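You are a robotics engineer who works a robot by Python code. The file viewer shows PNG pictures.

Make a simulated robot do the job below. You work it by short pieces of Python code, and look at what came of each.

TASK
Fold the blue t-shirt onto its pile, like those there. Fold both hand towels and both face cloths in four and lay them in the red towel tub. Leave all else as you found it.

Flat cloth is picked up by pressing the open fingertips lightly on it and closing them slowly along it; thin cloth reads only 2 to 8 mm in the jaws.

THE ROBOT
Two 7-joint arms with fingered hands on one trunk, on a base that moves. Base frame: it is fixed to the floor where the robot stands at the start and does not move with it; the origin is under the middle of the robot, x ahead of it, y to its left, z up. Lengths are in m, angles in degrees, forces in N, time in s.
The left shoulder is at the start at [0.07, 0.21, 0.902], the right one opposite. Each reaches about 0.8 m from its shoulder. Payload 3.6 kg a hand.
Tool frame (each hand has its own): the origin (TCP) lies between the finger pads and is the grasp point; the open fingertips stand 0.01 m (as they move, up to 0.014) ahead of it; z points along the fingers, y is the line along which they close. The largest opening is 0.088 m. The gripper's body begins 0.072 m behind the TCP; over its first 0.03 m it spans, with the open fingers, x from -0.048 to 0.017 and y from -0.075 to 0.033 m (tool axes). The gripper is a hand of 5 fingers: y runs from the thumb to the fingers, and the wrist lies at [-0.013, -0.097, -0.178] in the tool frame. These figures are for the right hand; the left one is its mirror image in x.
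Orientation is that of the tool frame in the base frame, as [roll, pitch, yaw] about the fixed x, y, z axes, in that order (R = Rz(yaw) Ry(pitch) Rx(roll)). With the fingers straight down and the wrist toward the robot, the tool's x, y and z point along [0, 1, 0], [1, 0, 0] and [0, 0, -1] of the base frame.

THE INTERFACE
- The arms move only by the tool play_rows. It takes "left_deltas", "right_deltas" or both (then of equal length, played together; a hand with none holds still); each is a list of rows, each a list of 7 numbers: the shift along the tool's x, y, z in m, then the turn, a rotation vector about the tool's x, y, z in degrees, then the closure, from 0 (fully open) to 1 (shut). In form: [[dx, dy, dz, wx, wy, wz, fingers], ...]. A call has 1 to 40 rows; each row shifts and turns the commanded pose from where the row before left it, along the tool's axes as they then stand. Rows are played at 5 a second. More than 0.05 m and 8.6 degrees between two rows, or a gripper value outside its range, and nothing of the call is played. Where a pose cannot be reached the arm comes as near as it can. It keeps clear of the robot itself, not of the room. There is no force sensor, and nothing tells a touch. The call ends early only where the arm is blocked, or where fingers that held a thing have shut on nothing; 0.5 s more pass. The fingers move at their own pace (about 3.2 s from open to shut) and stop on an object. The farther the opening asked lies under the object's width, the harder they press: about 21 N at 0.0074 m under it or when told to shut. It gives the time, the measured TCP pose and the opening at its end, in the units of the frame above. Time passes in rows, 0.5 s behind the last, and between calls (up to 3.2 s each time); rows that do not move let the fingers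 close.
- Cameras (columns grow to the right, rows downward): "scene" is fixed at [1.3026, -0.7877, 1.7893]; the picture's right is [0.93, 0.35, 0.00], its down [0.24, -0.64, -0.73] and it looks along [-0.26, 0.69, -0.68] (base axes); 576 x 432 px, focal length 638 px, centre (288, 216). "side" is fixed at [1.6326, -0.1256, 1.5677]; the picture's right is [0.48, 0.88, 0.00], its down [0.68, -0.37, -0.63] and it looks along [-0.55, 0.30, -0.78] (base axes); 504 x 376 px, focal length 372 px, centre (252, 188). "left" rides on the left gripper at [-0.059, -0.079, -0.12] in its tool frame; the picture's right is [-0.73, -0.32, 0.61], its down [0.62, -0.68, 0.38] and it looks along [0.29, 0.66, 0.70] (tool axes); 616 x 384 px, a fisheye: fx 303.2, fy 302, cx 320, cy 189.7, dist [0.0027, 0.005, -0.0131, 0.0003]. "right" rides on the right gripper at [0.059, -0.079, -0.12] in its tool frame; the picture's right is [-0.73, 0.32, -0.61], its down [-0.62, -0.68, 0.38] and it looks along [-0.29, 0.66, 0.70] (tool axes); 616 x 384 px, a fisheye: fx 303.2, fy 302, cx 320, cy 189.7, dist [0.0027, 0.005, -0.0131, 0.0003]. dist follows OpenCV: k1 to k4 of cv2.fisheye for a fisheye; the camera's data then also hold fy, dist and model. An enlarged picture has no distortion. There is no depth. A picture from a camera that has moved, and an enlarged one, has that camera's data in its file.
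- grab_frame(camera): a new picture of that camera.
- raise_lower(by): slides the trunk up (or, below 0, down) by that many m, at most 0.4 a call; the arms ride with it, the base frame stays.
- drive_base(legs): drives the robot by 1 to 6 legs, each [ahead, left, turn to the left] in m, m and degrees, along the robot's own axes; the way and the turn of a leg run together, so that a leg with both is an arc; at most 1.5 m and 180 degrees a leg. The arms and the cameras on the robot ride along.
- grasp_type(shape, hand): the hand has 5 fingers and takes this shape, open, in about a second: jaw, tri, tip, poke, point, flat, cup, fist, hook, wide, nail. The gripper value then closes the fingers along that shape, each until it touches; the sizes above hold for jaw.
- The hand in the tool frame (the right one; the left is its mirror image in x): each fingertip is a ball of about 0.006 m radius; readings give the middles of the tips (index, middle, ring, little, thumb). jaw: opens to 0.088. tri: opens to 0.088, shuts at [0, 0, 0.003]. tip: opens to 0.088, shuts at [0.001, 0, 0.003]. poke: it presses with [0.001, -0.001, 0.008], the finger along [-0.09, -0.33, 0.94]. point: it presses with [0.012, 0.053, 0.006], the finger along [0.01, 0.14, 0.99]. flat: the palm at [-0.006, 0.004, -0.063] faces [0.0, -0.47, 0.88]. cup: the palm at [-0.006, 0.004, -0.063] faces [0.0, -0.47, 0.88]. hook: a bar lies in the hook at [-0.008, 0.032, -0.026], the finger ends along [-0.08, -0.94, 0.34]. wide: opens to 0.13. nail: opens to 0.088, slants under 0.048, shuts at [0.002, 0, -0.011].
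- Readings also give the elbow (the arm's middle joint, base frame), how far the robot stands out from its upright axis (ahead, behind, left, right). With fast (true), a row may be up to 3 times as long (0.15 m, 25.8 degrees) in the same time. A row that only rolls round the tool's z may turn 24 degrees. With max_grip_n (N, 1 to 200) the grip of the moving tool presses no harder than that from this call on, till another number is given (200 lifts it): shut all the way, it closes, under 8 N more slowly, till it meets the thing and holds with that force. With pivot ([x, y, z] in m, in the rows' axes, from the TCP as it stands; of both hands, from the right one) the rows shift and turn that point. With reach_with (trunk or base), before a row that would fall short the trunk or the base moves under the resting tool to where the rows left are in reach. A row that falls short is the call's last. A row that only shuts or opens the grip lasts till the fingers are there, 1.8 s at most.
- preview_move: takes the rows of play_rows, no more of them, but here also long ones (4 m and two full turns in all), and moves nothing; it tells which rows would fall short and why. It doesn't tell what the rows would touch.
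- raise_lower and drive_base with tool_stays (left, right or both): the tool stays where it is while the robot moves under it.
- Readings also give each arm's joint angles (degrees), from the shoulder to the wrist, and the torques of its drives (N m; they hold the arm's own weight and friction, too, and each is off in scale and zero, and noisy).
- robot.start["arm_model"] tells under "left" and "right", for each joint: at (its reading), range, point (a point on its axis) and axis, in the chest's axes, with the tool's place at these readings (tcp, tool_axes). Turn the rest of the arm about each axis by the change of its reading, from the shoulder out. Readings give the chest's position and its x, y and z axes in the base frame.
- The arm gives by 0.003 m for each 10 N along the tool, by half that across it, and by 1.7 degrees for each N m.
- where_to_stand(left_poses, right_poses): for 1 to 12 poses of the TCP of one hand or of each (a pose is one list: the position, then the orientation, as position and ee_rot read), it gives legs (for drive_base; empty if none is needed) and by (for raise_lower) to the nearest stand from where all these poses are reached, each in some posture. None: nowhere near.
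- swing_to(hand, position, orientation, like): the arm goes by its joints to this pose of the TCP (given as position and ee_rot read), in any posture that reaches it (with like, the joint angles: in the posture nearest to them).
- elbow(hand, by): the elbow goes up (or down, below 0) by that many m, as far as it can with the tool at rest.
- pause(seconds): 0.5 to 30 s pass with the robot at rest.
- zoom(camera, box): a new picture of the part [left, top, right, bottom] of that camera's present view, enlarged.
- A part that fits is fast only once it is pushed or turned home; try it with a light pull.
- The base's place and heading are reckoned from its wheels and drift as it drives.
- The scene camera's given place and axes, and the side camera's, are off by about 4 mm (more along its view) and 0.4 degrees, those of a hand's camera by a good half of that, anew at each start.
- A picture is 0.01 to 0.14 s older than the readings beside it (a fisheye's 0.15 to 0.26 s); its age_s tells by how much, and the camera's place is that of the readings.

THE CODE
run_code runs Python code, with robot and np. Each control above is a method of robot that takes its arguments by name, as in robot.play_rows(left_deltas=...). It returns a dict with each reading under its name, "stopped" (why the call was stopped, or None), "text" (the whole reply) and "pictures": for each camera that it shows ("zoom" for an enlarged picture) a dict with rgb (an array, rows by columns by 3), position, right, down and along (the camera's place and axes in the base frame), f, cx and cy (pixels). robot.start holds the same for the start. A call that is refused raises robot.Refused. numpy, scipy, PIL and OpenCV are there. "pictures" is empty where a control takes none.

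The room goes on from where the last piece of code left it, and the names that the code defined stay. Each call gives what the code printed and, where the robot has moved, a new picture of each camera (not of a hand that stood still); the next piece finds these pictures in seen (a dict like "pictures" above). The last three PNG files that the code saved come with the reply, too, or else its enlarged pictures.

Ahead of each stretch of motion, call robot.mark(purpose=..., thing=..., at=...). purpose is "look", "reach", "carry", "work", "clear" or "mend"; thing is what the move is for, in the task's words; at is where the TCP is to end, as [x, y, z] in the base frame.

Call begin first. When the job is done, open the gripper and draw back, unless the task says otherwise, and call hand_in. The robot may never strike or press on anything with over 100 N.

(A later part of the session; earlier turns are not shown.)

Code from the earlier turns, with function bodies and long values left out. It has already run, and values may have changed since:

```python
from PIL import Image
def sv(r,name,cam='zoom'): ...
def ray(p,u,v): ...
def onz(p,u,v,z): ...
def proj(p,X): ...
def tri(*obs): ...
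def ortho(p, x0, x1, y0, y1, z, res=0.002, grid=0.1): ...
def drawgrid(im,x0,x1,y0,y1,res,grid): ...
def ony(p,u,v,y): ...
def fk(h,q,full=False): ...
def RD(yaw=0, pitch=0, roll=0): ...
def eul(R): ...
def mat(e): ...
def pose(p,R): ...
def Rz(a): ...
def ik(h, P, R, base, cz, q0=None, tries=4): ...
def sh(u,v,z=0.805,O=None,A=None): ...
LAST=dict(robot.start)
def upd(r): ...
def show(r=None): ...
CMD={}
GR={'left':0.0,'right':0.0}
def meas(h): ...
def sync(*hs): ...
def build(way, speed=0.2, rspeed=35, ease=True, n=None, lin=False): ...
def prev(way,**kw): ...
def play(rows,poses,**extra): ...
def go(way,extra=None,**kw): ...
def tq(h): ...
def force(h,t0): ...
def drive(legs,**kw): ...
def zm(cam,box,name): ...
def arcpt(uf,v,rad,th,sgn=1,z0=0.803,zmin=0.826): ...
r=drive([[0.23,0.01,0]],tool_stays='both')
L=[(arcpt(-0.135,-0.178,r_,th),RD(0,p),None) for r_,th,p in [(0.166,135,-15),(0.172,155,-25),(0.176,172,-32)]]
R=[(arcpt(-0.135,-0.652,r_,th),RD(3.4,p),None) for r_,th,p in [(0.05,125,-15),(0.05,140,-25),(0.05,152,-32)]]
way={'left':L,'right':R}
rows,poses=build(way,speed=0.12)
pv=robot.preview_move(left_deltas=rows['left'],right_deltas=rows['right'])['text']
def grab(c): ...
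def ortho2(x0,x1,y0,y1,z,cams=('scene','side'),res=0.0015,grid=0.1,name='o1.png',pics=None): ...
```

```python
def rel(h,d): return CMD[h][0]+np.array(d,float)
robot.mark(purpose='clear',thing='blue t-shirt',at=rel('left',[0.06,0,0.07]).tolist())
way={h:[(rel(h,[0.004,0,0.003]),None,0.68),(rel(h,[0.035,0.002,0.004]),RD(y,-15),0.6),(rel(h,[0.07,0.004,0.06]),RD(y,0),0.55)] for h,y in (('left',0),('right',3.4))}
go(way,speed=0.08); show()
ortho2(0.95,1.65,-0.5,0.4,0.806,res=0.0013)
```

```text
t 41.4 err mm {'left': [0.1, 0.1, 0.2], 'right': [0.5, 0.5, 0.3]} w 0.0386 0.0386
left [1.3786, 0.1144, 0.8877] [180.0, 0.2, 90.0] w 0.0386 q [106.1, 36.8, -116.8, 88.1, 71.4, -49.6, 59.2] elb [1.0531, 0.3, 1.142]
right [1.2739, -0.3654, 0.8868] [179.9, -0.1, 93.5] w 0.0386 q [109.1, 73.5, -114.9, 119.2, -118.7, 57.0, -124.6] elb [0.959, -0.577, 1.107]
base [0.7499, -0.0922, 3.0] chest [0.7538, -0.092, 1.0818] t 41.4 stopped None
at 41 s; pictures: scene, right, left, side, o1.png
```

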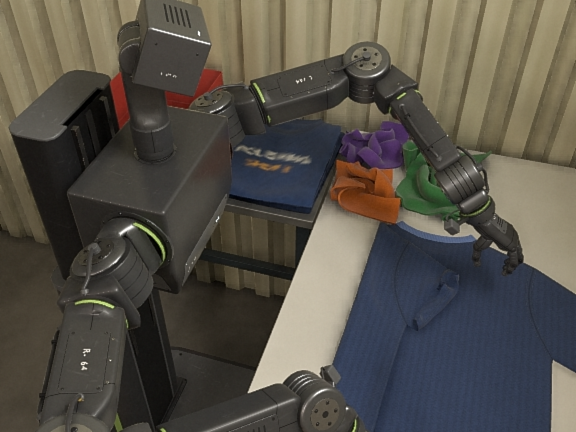

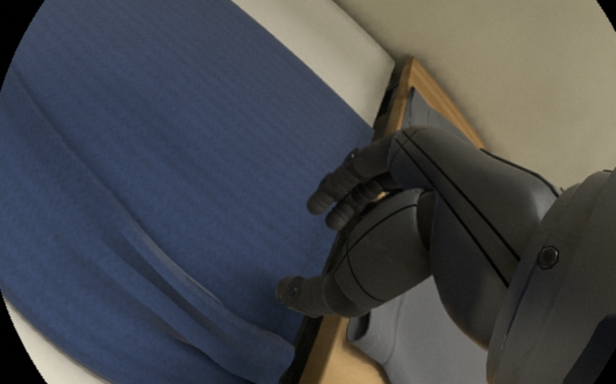

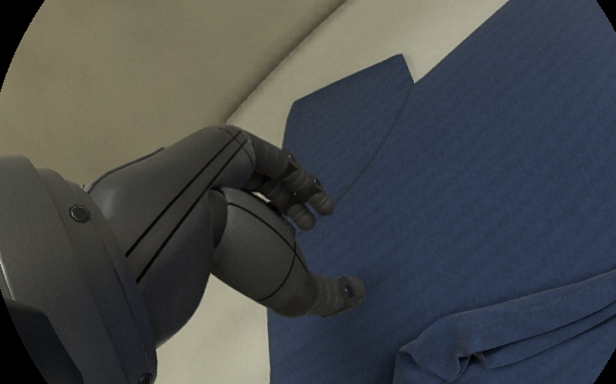

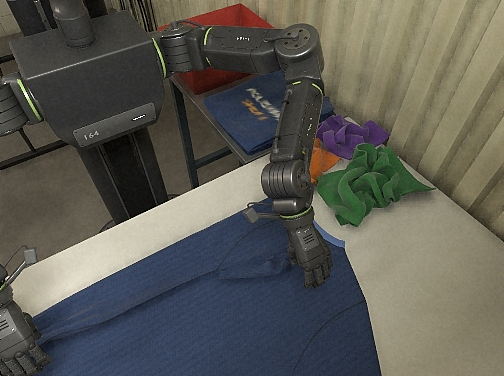

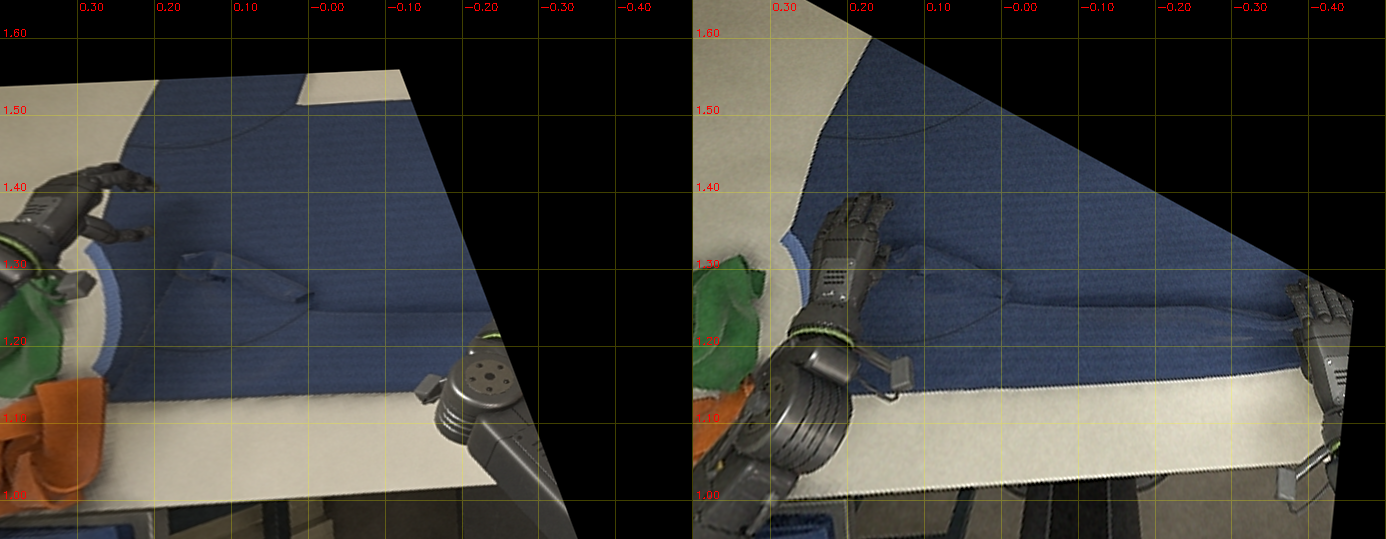

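```python
zm('scene',[390,240,490,350],'z1.png'); zm('right',[100,200,340,384],'z2.png'); zm('left',[380,250,616,384],'z3.png')
```

```text
at 41 s; pictures: z1.png, z2.png, z3.png
```

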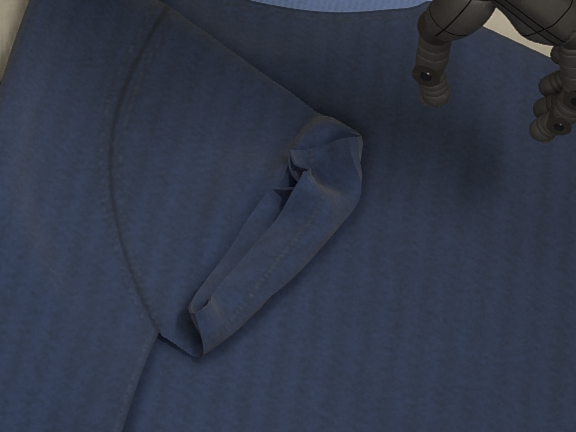

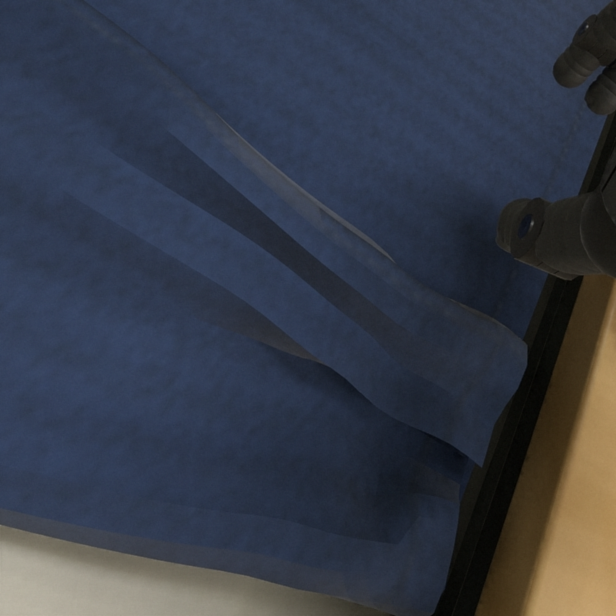

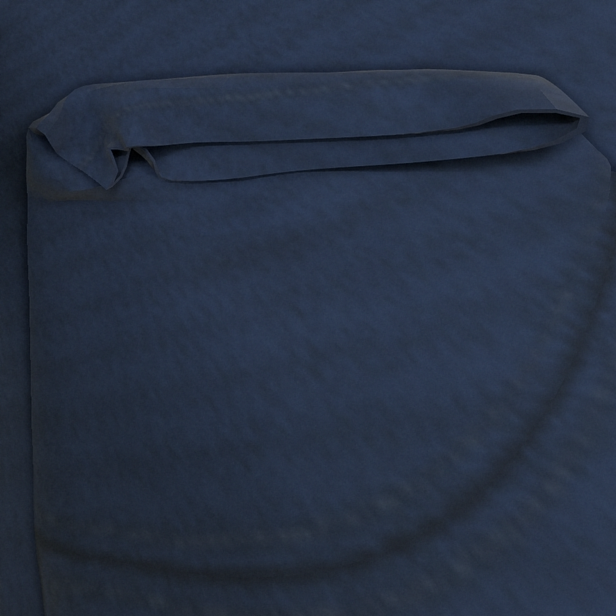

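```python
a=zm('scene',[120,180,300,400],'z1.png'); b=zm('side',[30,80,200,240],'z2.png')
print(tri((seen['scene'],176,292),(seen['side'],78,146)))
for nm,h,P in [('L','left',[1.635,0.125,0.807]),('R','right',[1.545,-0.35,0.807]),('Lend','left',[1.20,0.105,0.83]),('Rend','right',[1.36,-0.36,0.83])]:
  for bx in (0.90,0.93):
    print(nm,bx,ik(h,P,RD(3,20 if 'end' in nm else 0),(bx,-0.083,3),1.082,q0=LAST[h+'_joint angles']))
```

```text
(array([ 0.8656, -0.182 ,  0.9388]), [0.0022, 0.0022])
L 0.9 (np.float64(0.0), array([ 80.,  14., -90.,  34.,  70., -47.,  28.]), 32)
L 0.93 (np.float64(0.0), array([ 80.,  24., -90.,  54.,  61., -51.,  41.]), 30)
R 0.9 (np.float64(0.0), array([  85.,   52., -101.,   83., -117.,   46., -135.]), 35)
R 0.93 (np.float64(0.0), array([  84.,   57., -100.,   92., -122.,   48., -130.]), 33)
Lend 0.9 (np.float64(8.67), array([ -9.,  46., -57., 143., -53., -80.,  74.]), 1)
Lend 0.93 (np.float64(9.33), array([-15.,  51., -64., 143., -68., -80.,  84.]), 1)
Rend 0.9 (np.float64(0.0), array([ -16.,   66.,   -1.,  137., -163.,   55., -125.]), 1)
Rend 0.93 (np.float64(0.0), array([ 19.,  92., -51., 142.,   2., -51.,  90.]), 2)
at 41 s; pictures: z1.png, z2.png
```

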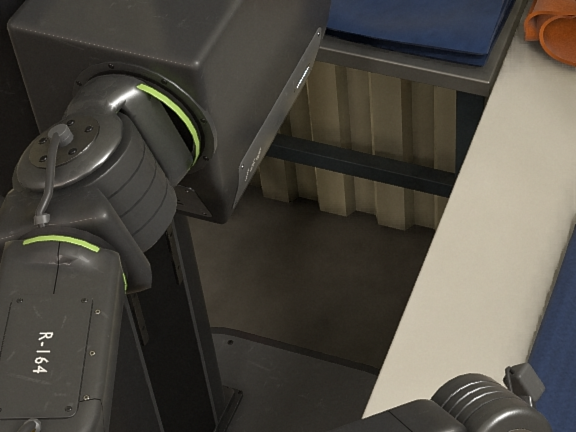

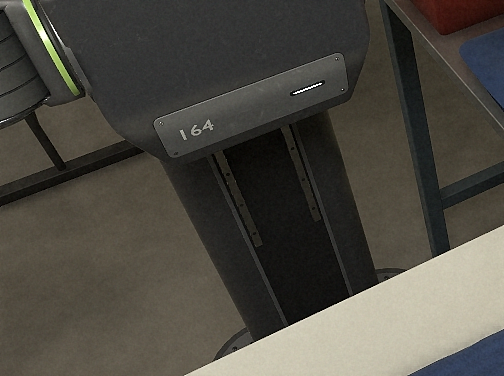

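```python
robot.mark(purpose='reach',thing='blue t-shirt',at=[1.625,0.125,0.86])
drive([[0.165,0.002,0]])
go({'left':[([1.615,0.125,0.865],RD(5),0.56)],'right':[([1.53,-0.348,0.875],RD(3.4),0.56)]},speed=0.15); show()
ortho2(1.35,1.75,-0.5,0.35,0.802,cams=('left','right'),res=0.0012,name='o2.png',grid=0.05)
```

```text
drive -> [0.9135, -0.0812, 3.2] t 43.4 stopped None w 0.0386 0.0386
t 45.1 err mm {'left': [-0.7, -0.7, 0.5], 'right': [-0.7, -0.1, 0.5]} w 0.0386 0.0386
left [1.6143, 0.1243, 0.8655] [179.8, -0.2, 94.8] w 0.0386 q [97.6, 24.5, -113.3, 62.2, 77.1, -47.9, 50.1] elb [1.255, 0.252, 1.109]
right [1.5293, -0.3481, 0.8755] [179.9, -0.1, 93.4] w 0.0386 q [103.0, 58.3, -112.5, 96.2, -111.8, 49.7, -131.6] elb [1.189, -0.524, 1.113]
base [0.9135, -0.0812, 3.2] chest [0.9169, -0.0814, 1.0818] t 45.1 stopped None
at 45 s; pictures: scene, right, left, side, o2.png
```

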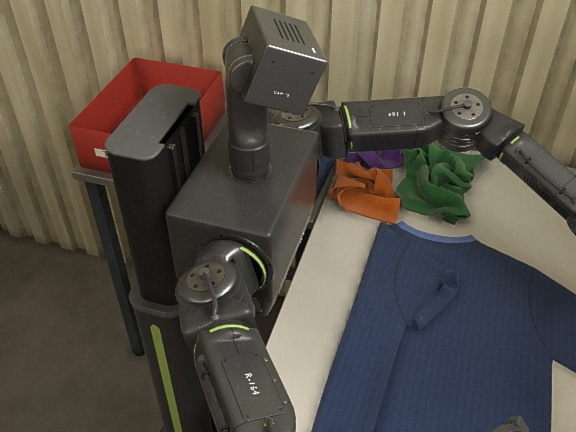

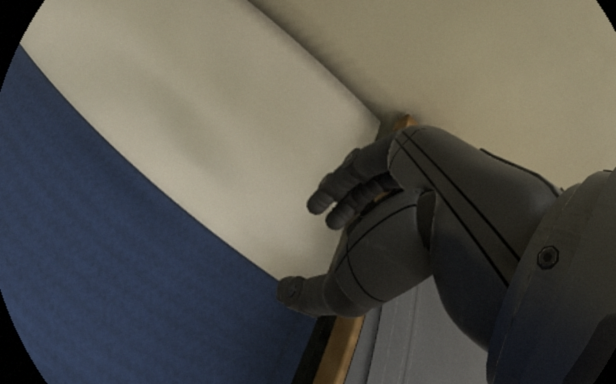

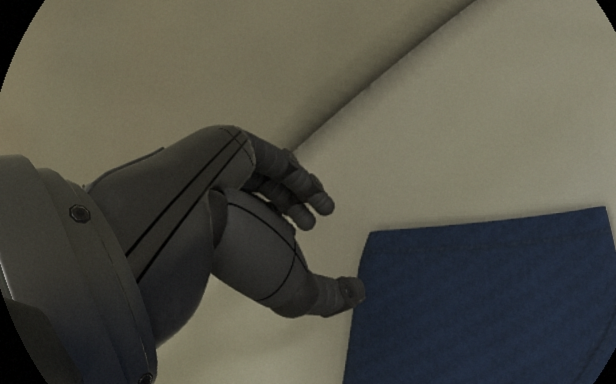

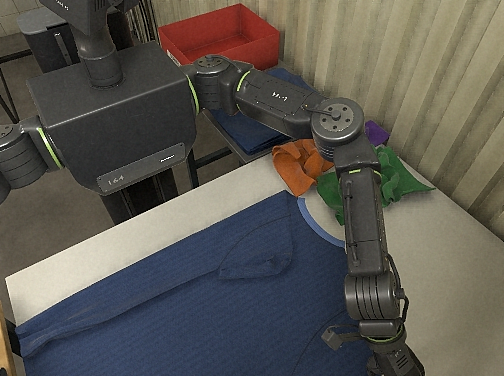

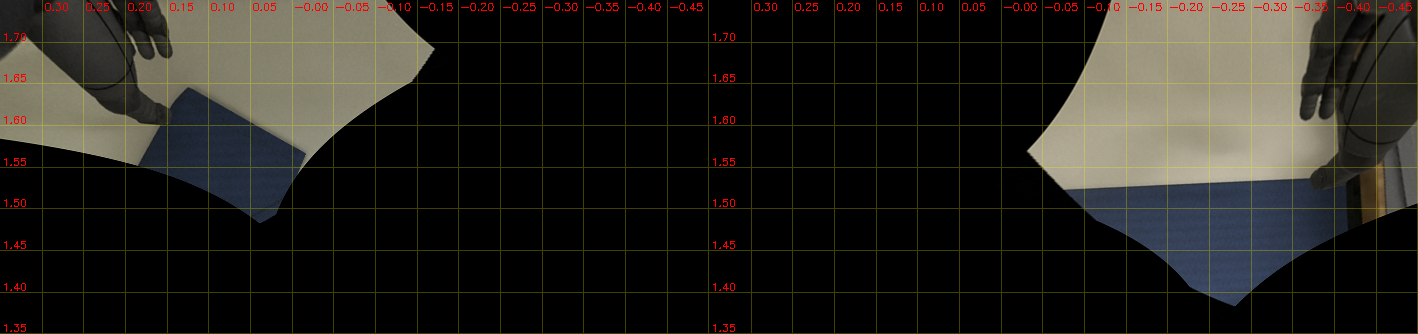

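```python
def pinch(spec,zc=0.8075,still=None,n=10,zh=None,speed=0.12):
    # spec {hand:(xy,R)}; still {hand:+1 fingers stay,-1 thumb stays,0 both move}
    zc={h:(zc[h] if isinstance(zc,dict) else zc) for h in spec}
    go({h:[(np.r_[xy,zc[h]+0.022],R,None),(np.r_[xy,zc[h]+0.008],None,None)] for h,(xy,R) in spec.items()},speed=speed)
    T0={h:tq(h) for h in spec}
    go({h:[(np.r_[xy,zc[h]],None,None)] for h,(xy,R) in spec.items()},n=2,ease=False)
    print('press',{h:force(h,T0[h]) for h in spec})
    way={}
    for h,(xy,R) in spec.items():
        s=(still or {}).get(h,0); w=0.088*(1-GR[h]); d=R[:,1]*s*max(w-0.004,0)/2; d[2]=0
        way[h]=[(np.r_[xy,zc[h]]+d,None,1.0)]
    go(way,n=n,ease=False)
    print('closed',{h:force(h,T0[h]) for h in spec})
robot.mark(purpose='reach',thing='blue t-shirt',at=[1.591,0.108,0.808])
pinch({'left':([1.610,0.111],RD(10)),'right':([1.504,-0.355],RD(3.4))},still={'left':-1,'right':-1})
show()
```

```text
t 46.6 err mm {'left': [-0.5, -0.5, 0.8], 'right': [-1.2, -0.8, 0.3]} w 0.0386 0.0386
t 47.6 err mm {'left': [-0.7, -0.7, 3.9], 'right': [-1.1, -0.1, 3.7]} w 0.0394 0.039
press {'left': array([ 1.2, -0.2,  4.6]), 'right': array([-0.3, -0.6,  6. ])}
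t 50.2 err mm {'left': [0.2, 0.5, 3.1], 'right': [-0.5, 0.7, 2.8]} w 0.0031 0.007
closed {'left': array([1.2, 0.6, 4.6]), 'right': array([1.9, 0.8, 3.6])}
left [1.5931, 0.1085, 0.8106] [179.8, -0.1, 100.1] w 0.0031 q [94.8, 23.1, -118.2, 67.2, 67.7, -47.0, 68.1] elb [1.258, 0.245, 1.093]
right [1.4862, -0.3553, 0.8103] [179.7, -0.1, 93.4] w 0.007 q [97.6, 63.5, -116.8, 104.4, -125.5, 44.6, -120.7] elb [1.169, -0.541, 1.09]
base [0.9135, -0.0812, 3.2] chest [0.9154, -0.0813, 1.0818] t 50.2 stopped None
at 50 s; pictures: scene, right, left, side
```

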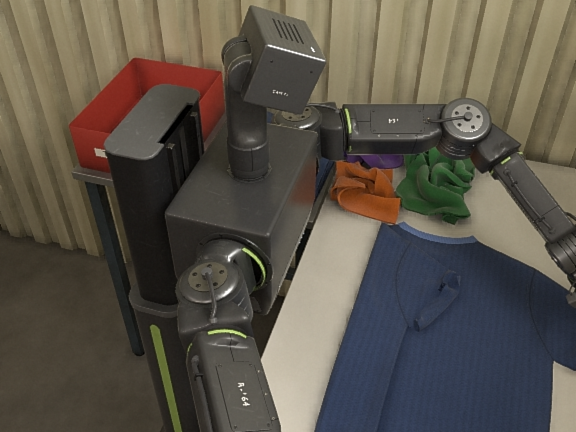

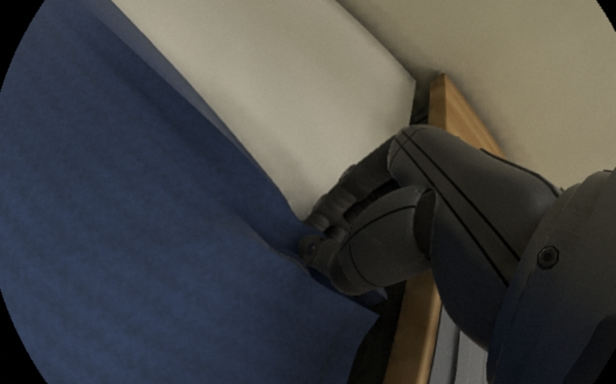

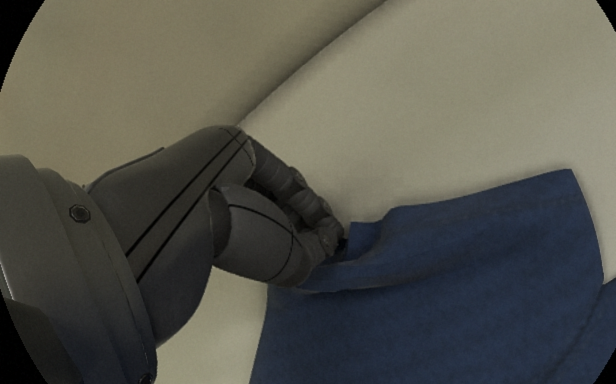

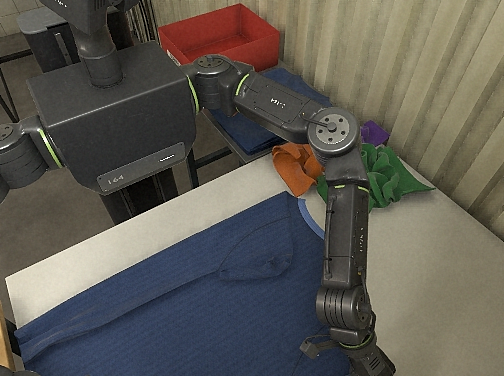

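```python
SH_O=np.array([1.249,0.285]); SH_A=3.0
def chk(way,**kw):
    rows,poses=build(way,**kw)
    N=len(next(iter(rows.values())))
    if N>40:
        rows2,_=build(way,**{**kw,'speed':0.24,'rspeed':41,'ease':False,'n':None}); rows2={h:v[:40] for h,v in rows2.items()}
    else: rows2=rows
    pv=robot.preview_move(**{h+'_deltas':v for h,v in rows2.items()})['text']
    ok=pv.startswith('every row')
    if not ok: print(pv)
    return ok,rows,poses
def run(way,extra=None,**kw):
    ok,rows,poses=chk(way,**kw)
    if not ok: raise RuntimeError('not in reach')
    return play(rows,poses,**(extra or {}))
L=[(arcpt(0.143,-0.194,r_,th,-1),RD(y,0),None) for r_,th,y in [(0.19,10,10),(0.184,35,8),(0.176,62,6),(0.174,90,4)]]
R=[(arcpt(0.143,-0.652,r_,th,-1),RD(3.4,0),None) for r_,th in [(0.062,24),(0.06,45),(0.06,65),(0.06,90)]]
robot.mark(purpose='work',thing='blue t-shirt',at=L[-1][0].tolist())
run({'left':L,'right':R},speed=0.13); show()
for bx in (0.72,0.76):
  for p in (0,20,35):
    print(bx,p,ik('left',arcpt(0.143,-0.194,0.187,172,-1,zmin=0.832),RD(0,p),(bx,-0.09,3),1.082,q0=LAST['left_joint angles'],tries=1),ik('right',arcpt(0.143,-0.652,0.06,155,-1),RD(3,p),(bx,-0.09,3),1.082,q0=LAST['right_joint angles'],tries=1))
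```

```text
t 51.5 err mm {'left': [189.8, 9.1, -161.8], 'right': [59.2, 2.7, -49.0]} w 0.0 0.002
STOPPED stopped in row 1 (left hand): the held thing left the tool; the commanded pose is now the measured one
Traceback (most recent call last):
  File "code29", line 20, in <module>
    run({'left':L,'right':R},speed=0.13); show()
    ~~~^^^^^^^^^^^^^^^^^^^^^^^^^^^^^^^^^
  File "code29", line 16, in run
    return play(rows,poses,**(extra or {}))
  File "code14", line 54, in play
    print('STOPPED',r['stopped']); sync(*rows.keys()); raise RuntimeError(r['stopped'])
                                                       ^^^^^^^^^^^^^^^^^^^^^^^^^^^^^^^^
RuntimeError: stopped in row 1 (left hand): the held thing left the tool; the commanded pose is now the measured one
at 52 s; pictures: scene, right, left, side
```

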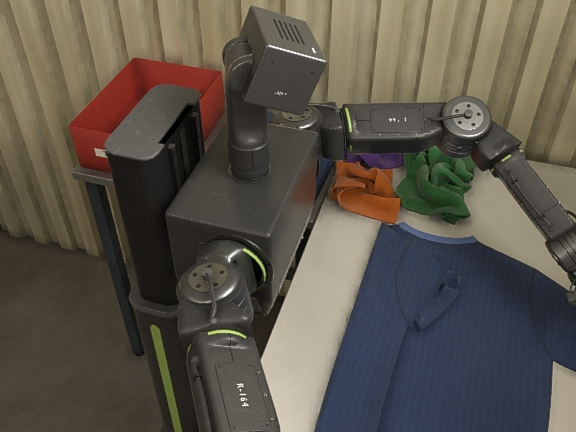

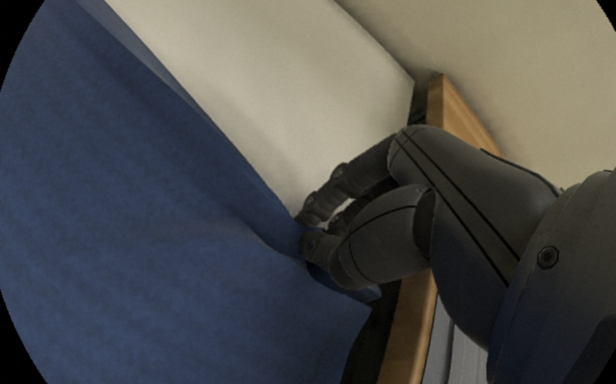

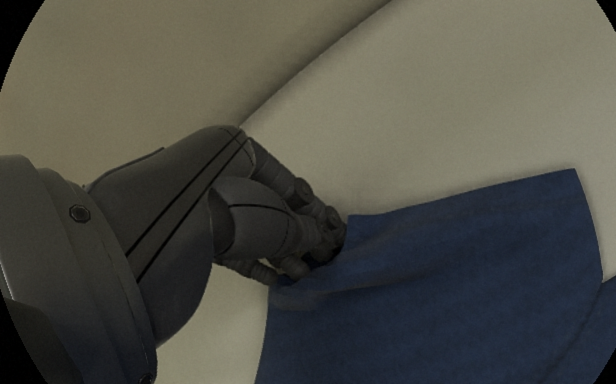

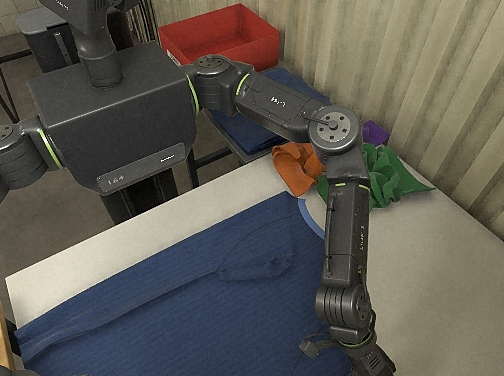

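```python
show(); print(LAST['left_fingertips']); print(LAST['right_fingertips'])
zm('left',[240,170,400,320],'z1.png'); zm('right',[240,170,400,320],'z2.png')
```

```text
left [1.5918, 0.1078, 0.8152] [-180.0, -0.2, 100.1] w 0.0 q [95.4, 23.6, -117.9, 68.4, 67.8, -47.7, 68.2] elb [1.257, 0.248, 1.096]
right [1.4851, -0.3559, 0.814] [179.9, -0.1, 93.3] w 0.002 q [98.2, 63.9, -116.6, 105.0, -124.8, 45.5, -121.2] elb [1.167, -0.542, 1.091]
base [0.9135, -0.0812, 3.2] chest [0.9166, -0.0815, 1.0816] t 51.5 stopped stopped in row 1 (left hand): the held thing left the tool; the commanded pose is now the measured one
[[-0.0075, 0.0027, 0.0041], [0.0073, 0.0019, 0.0037], [0.0237, -0.0028, 0.0008], [0.0354, 0.0002, -0.0097], [-0.0005, 0.0061, 0.0007]]
[[0.0082, 0.0096, 0.0044], [-0.0096, 0.0062, 0.0016], [-0.0229, 0.0031, 0.0002], [-0.0357, 0.0036, -0.01], [-0.0006, 0.0001, 0.0004]]
at 54 s; pictures: z1.png, z2.png
```

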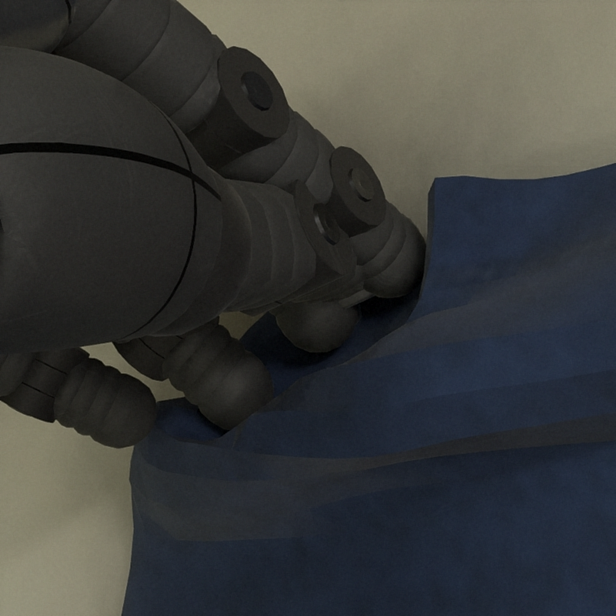

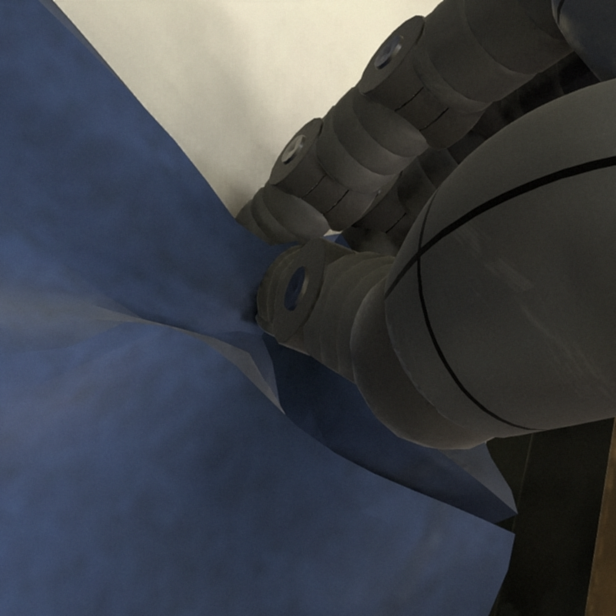

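```python
GR['left']=1.0;GR['right']=1.0
robot.mark(purpose='mend',thing='blue t-shirt',at=[1.59,0.10,0.835])
go({'left':[([1.592,0.106,0.832],None,0.85),([1.592,0.102,0.836],RD(10,-2),0.47)]},speed=0.1)
print(LAST['left_fingertips'])
ortho2(1.48,1.68,-0.05,0.2,0.804,cams=('left',),res=0.0004,name='o2.png',grid=0.02)
```

```text
t 56.9 err mm {'left': [0.5, 0.3, -0.3]} w 0.0441 0.0
[[-0.0051, 0.0294, 0.0043], [0.0088, 0.0287, 0.0031], [0.0226, 0.0288, -0.0001], [0.0359, 0.0315, -0.0107], [0.0012, -0.0292, 0.0029]]
at 57 s; pictures: scene, left, side, o2.png
```

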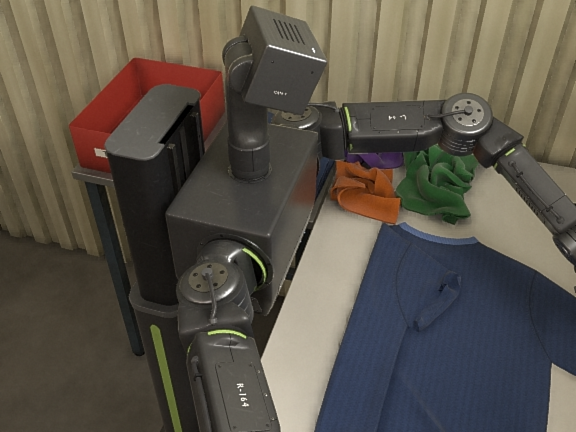

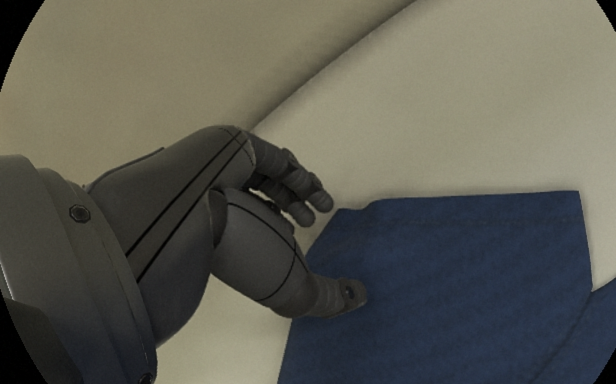

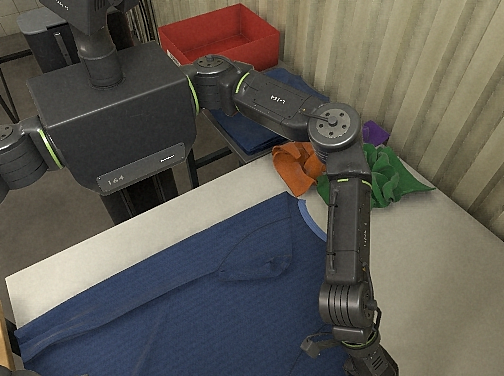

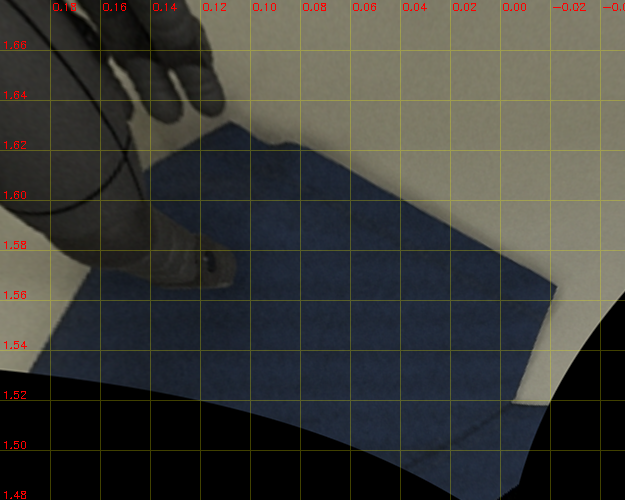

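```python
print(LAST['right_fingertips'],LAST['right_position'])
zm('right',[240,170,400,320],'z2.png'); Image.fromarray(grab('right')['rgb']).save('z3.png')
ortho2(0.95,1.65,-0.5,0.4,0.806,res=0.0013)
```

```text
[[0.0018, 0.0079, 0.0036], [-0.0111, 0.009, 0.0047], [-0.0225, -0.0004, 0.001], [-0.0354, 0.0015, -0.0103], [-0.0038, 0.0019, -0.0014]] [1.4854, -0.3558, 0.8142]
at 57 s; pictures: z2.png, z3.png, o1.png
```

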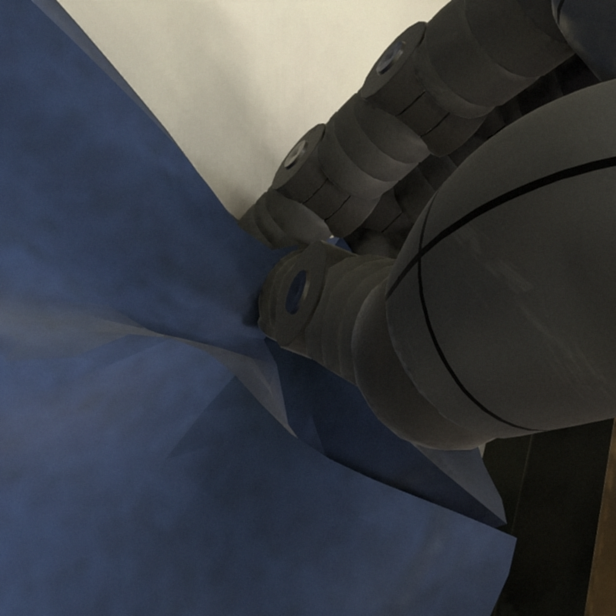

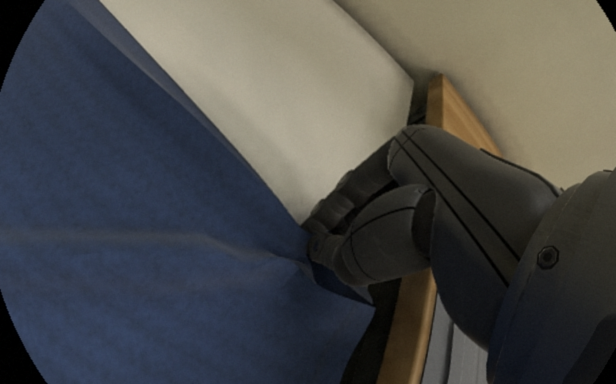

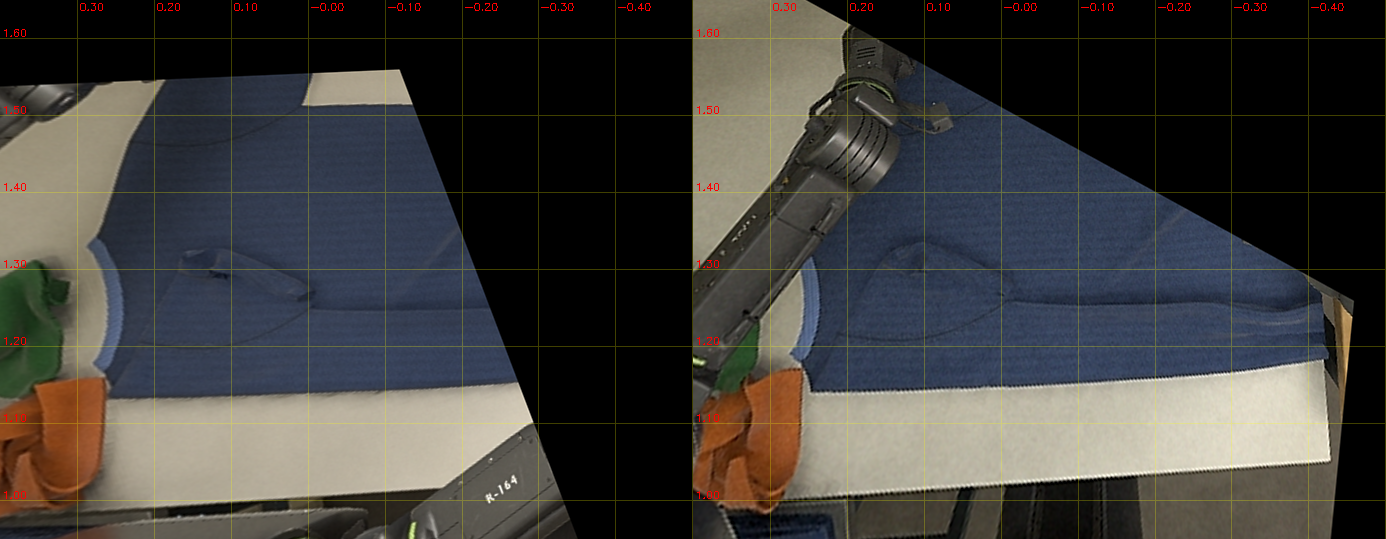

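```python
def pinch(spec,zc=0.8068,still=None,n=12,speed=0.12,grip=10,pre=True):
    zc={h:(zc[h] if isinstance(zc,dict) else zc) for h in spec}
    w={h:([(np.r_[xy,zc[h]+0.024],R,None)] if pre else [])+[(np.r_[xy,zc[h]+0.009],R,None)] for h,(xy,R) in spec.items()}
    go(w,speed=speed)
    T0={h:tq(h) for h in spec}
    go({h:[(np.r_[xy,zc[h]],None,None)] for h,(xy,R) in spec.items()},n=2,ease=False)
    print('press',{h:force(h,T0[h]) for h in spec})
    way={}
    for h,(xy,R) in spec.items():
        s=(still or {}).get(h,0); w=0.088*(1-GR[h]); d=R[:,1]*s*max(w-0.004,0)/2; d[2]=0
        way[h]=[(np.r_[xy,zc[h]]+d,None,1.0)]
    go(way,n=n,ease=False,extra={'max_grip_n':grip})
    print('closed',{h:force(h,T0[h]) for h in spec})
    for h in spec: print(h,LAST[h+'_fingertips'])
pinch({'left':([1.589,0.092],RD(10,-2))},still={'left':-0.4},pre=False)
zm('left',[240,170,400,320],'z1.png')
```

```text
t 57.9 err mm {'left': [0.6, 0.2, 0.1]} w 0.0445 0.0
t 58.6 err mm {'left': [0.8, -0.1, 5.3]} w 0.0445 0.0
press {'left': array([0.5, 0.5, 8.3])}
t 61.9 err mm {'left': [0.9, -0.3, 4.1]} w 0.0109 0.0
closed {'left': array([ 3.4, -0.6,  4.8])}
left [[-0.0055, 0.01, 0.0025], [0.0089, 0.0095, 0.0022], [0.0226, 0.0076, 0.0015], [0.0355, 0.0089, -0.0102], [-0.0008, -0.0027, -0.0004]]
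at 62 s; pictures: scene, left, side, z1.png
```

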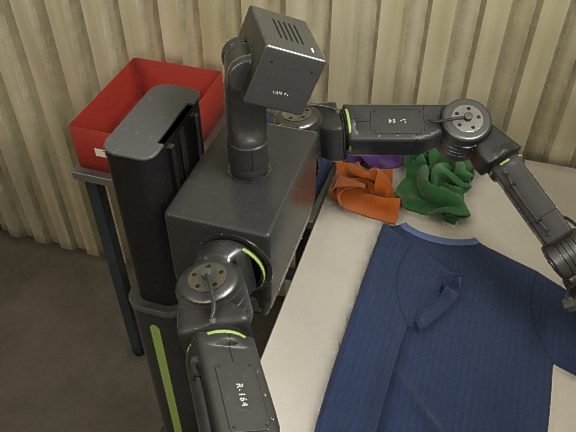

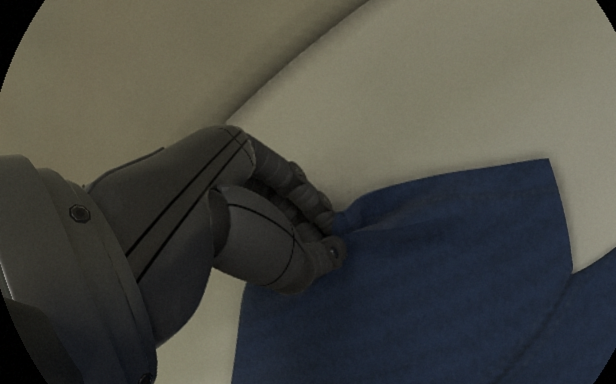

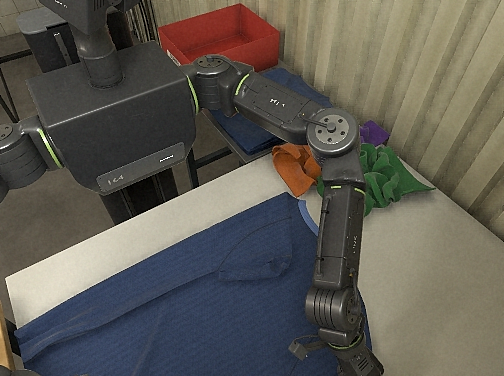

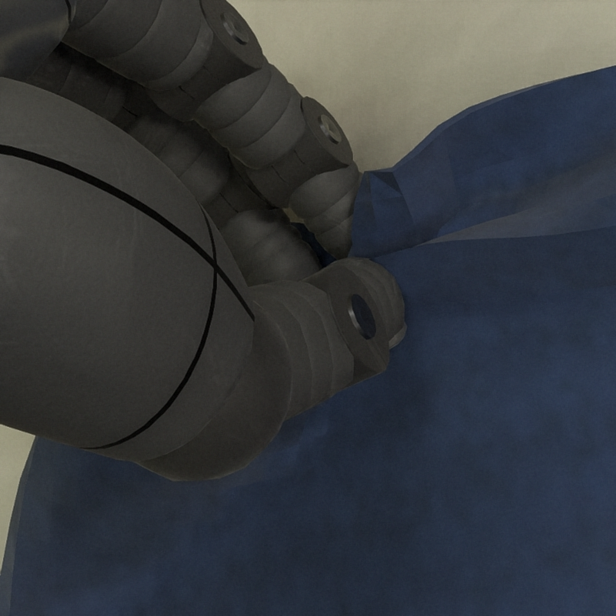

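```python
L=[(arcpt(0.143,-0.208,r_,th,-1),RD(y,0),None) for r_,th,y in [(0.18,8,10),(0.176,22,9)]]
R=[(arcpt(0.143,-0.652,r_,th,-1,zmin=0.8),RD(3.4,0),None) for r_,th in [(0.062,20),(0.06,38)]]
robot.mark(purpose='work',thing='blue t-shirt',at=[1.40,0.09,0.97])
run({'left':L,'right':R},speed=0.07,extra={'max_grip_n':10}); show()
for h in GR: print(LAST[h+'_fingertips'])
```

```text
t 63.6 err mm {'left': [0.8, 0.1, 0.1], 'right': [0.2, 0.0, 0.2]} w 0.0105 0.0
left [1.5665, 0.0934, 0.869] [179.7, 0.2, 99.2] w 0.0105 q [102.5, 27.5, -116.5, 79.9, 68.1, -53.7, 71.1] elb [1.245, 0.266, 1.13]
right [1.4733, -0.3561, 0.8401] [179.9, -0.1, 93.3] w 0.0 q [101.4, 66.7, -115.5, 109.2, -122.6, 49.2, -122.9] elb [1.154, -0.55, 1.098]
base [0.9135, -0.0812, 3.2] chest [0.9165, -0.0815, 1.0818] t 63.6 stopped None
[[-0.0055, 0.01, 0.0025], [0.0089, 0.0095, 0.0022], [0.0226, 0.0076, 0.0015], [0.0355, 0.0089, -0.0102], [-0.0008, -0.0027, -0.0004]]
[[0.0066, 0.0079, 0.0036], [-0.0091, 0.0096, 0.0056], [-0.0225, -0.0004, 0.001], [-0.0354, 0.0015, -0.0103], [-0.003, 0.0017, -0.0002]]
at 64 s; pictures: scene, right, left, side
```

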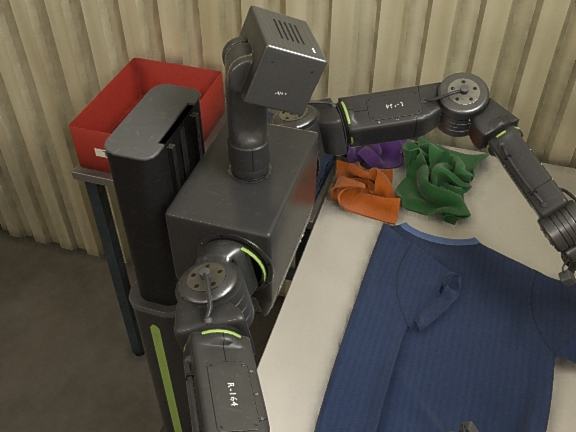

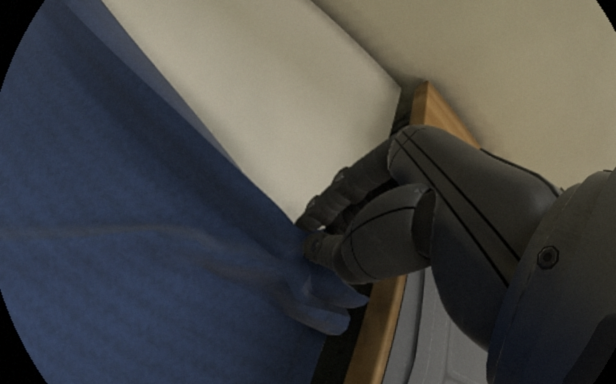

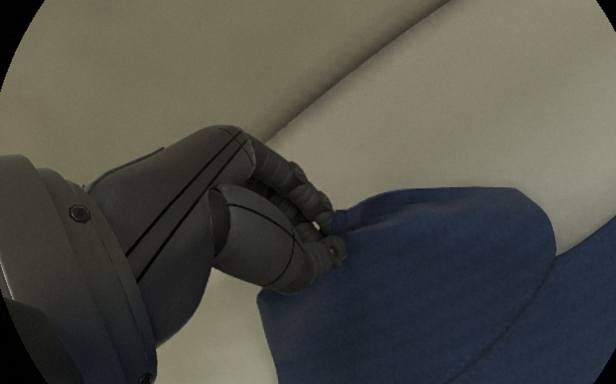

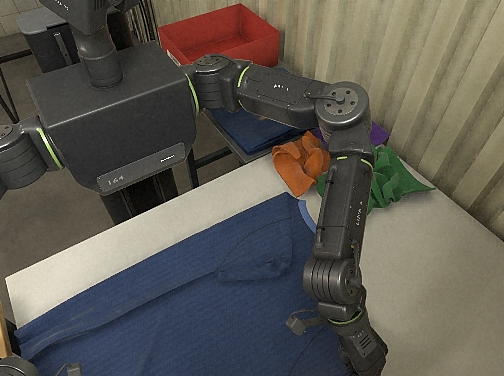

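```python
L=[(arcpt(0.143,-0.206,r_,th,-1),RD(y,0),None) for r_,th,y in [(0.172,45,8),(0.168,68,6),(0.166,92,4)]]
R=[(arcpt(0.143,-0.652,r_,th,-1),RD(3.4,0),None) for r_,th in [(0.066,55),(0.07,72),(0.072,92)]]
run({'left':L,'right':R},speed=0.13); 
drive([[-0.17,-0.005,0]],tool_stays='both'); show()
for p in (0,20,35):
    b=LAST['robot x, y, heading']
    print(p,ik('left',arcpt(0.143,-0.2,0.178,170,-1,zmin=0.832),RD(0,p),b,1.082,q0=LAST['left_joint angles'],tries=1),ik('right',arcpt(0.143,-0.652,0.07,155,-1),RD(3,p),b,1.082,q0=LAST['right_joint angles'],tries=1))
ortho2(1.05,1.6,-0.5,0.35,0.806,res=0.0013)
```

```text
t 66.6 err mm {'left': [-0.1, 0.8, -0.1], 'right': [0.3, -0.2, -0.4]} w 0.0105 0.0
drive -> [0.7419, -0.0933, 3.3] t 70.9 stopped None w 0.0105 0.0
left [1.3958, 0.0868, 0.9685] [179.9, 0.1, 93.8] w 0.0105 q [110.8, 30.5, -111.1, 79.2, 79.6, -59.2, 55.0] elb [1.057, 0.265, 1.17]
right [1.4216, -0.3597, 0.8744] [179.9, -0.1, 93.3] w 0.0 q [99.5, 47.5, -110.5, 76.8, -102.7, 46.4, -142.3] elb [1.059, -0.497, 1.108]
base [0.7419, -0.0933, 3.3] chest [0.7462, -0.0953, 1.0808] t 70.9 stopped None
0 (np.float64(0.0), array([  96.,   49., -111.,  122.,   46.,  -65.,   83.]), 16) (np.float64(0.0), array([  88.,   57., -101.,   92., -118.,   50., -133.]), 31)
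20 (np.float64(0.0), array([ 69.,  55., -92., 131.,  11., -73.,  87.]), 8) (np.float64(0.0), array([  64.,   64.,  -78.,  104., -154.,   44., -114.]), 10)
35 (np.float64(0.0), array([ 43.,  55., -74., 132., -16., -71.,  84.]), 10) (np.float64(0.07), array([  11.,   24.,    1.,  107., -163.,   46., -171.]), 1)
at 71 s; pictures: scene, right, left, side, o1.png
```

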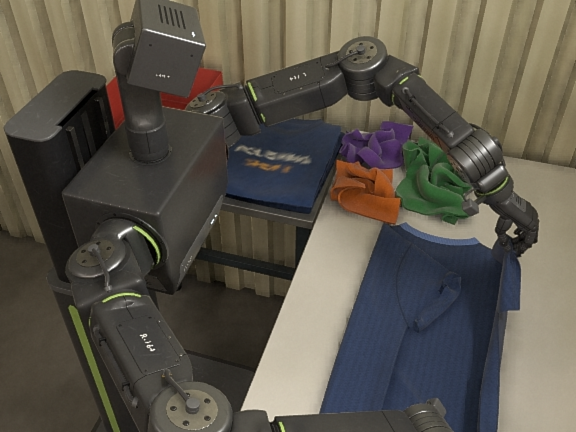

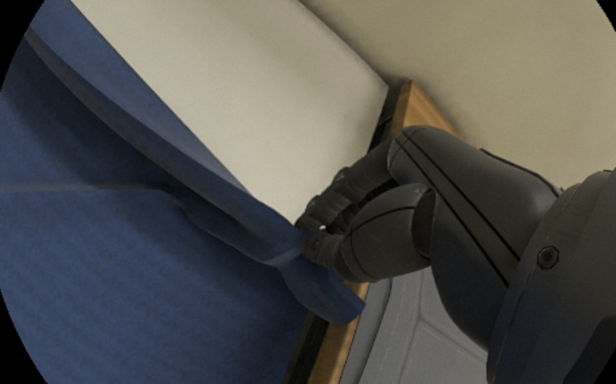

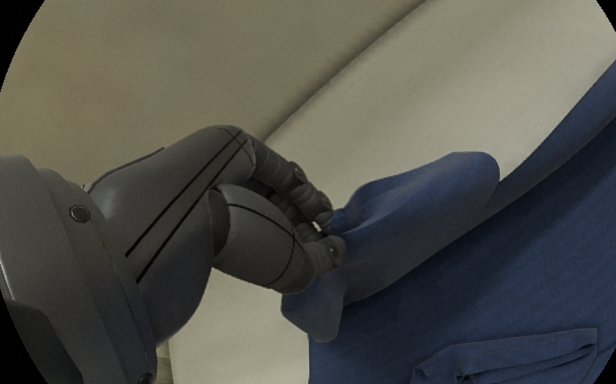

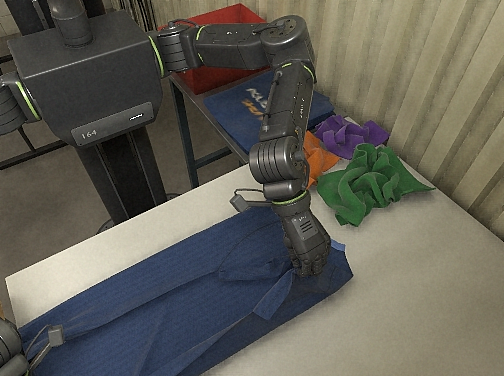

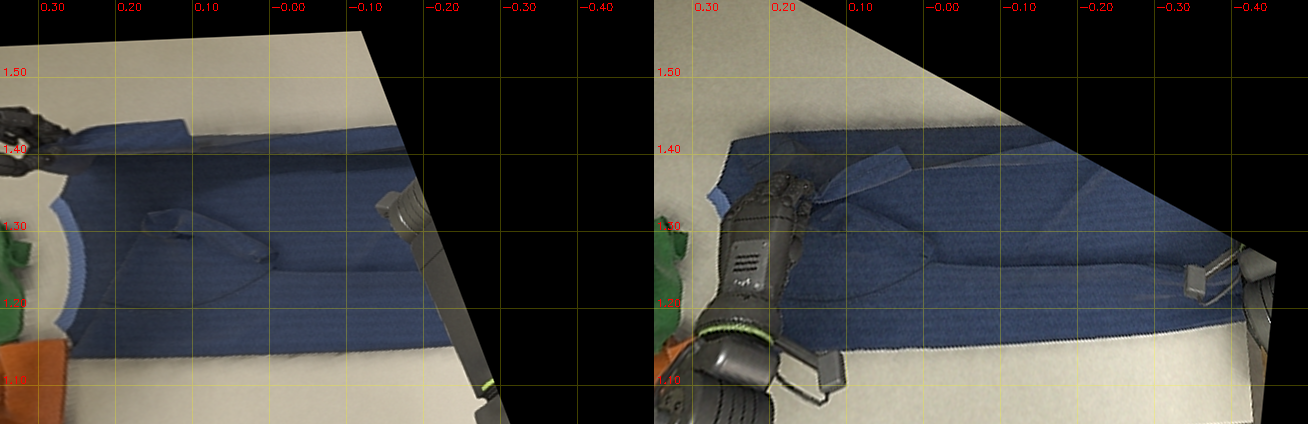

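```python
L=[(arcpt(0.143,-0.202,r_,th,-1,zmin=0.834),RD(y,p),None) for r_,th,y,p in [(0.168,118,2,3),(0.174,145,0,8),(0.182,169,-2,12)]]
R=[(arcpt(0.143,-0.652,r_,th,-1,zmin=0.828),RD(3.4,p),None) for r_,th,p in [(0.072,115,3),(0.072,138,8),(0.072,158,12)]]
robot.mark(purpose='work',thing='blue t-shirt',at=L[-1][0].tolist())
run({'left':L,'right':R},speed=0.12); show()
ortho2(1.05,1.6,-0.5,0.35,0.808,res=0.0013,grid=0.05)
ortho2(1.2,1.55,-0.5,-0.05,0.808,cams=('right',),res=0.0007,name='o2.png',grid=0.05)
```

```text
t 74.4 err mm {'left': [-0.8, -0.0, 0.3], 'right': [-0.8, -0.5, 0.2]} w 0.0105 0.0
left [1.2232, 0.0814, 0.838] [168.2, 0.1, 87.8] w 0.0105 q [100.5, 51.5, -121.1, 130.6, 26.1, -64.2, 97.0] elb [0.998, 0.354, 1.105]
right [1.3585, -0.3626, 0.8302] [168.0, -0.2, 93.4] w 0.0 q [92.8, 62.1, -111.1, 102.1, -140.5, 40.5, -111.4] elb [1.004, -0.551, 1.079]
base [0.742, -0.0933, 3.3] chest [0.7449, -0.0954, 1.0816] t 74.4 stopped None
at 75 s; pictures: scene, right, left, side, o1.png, o2.png
```

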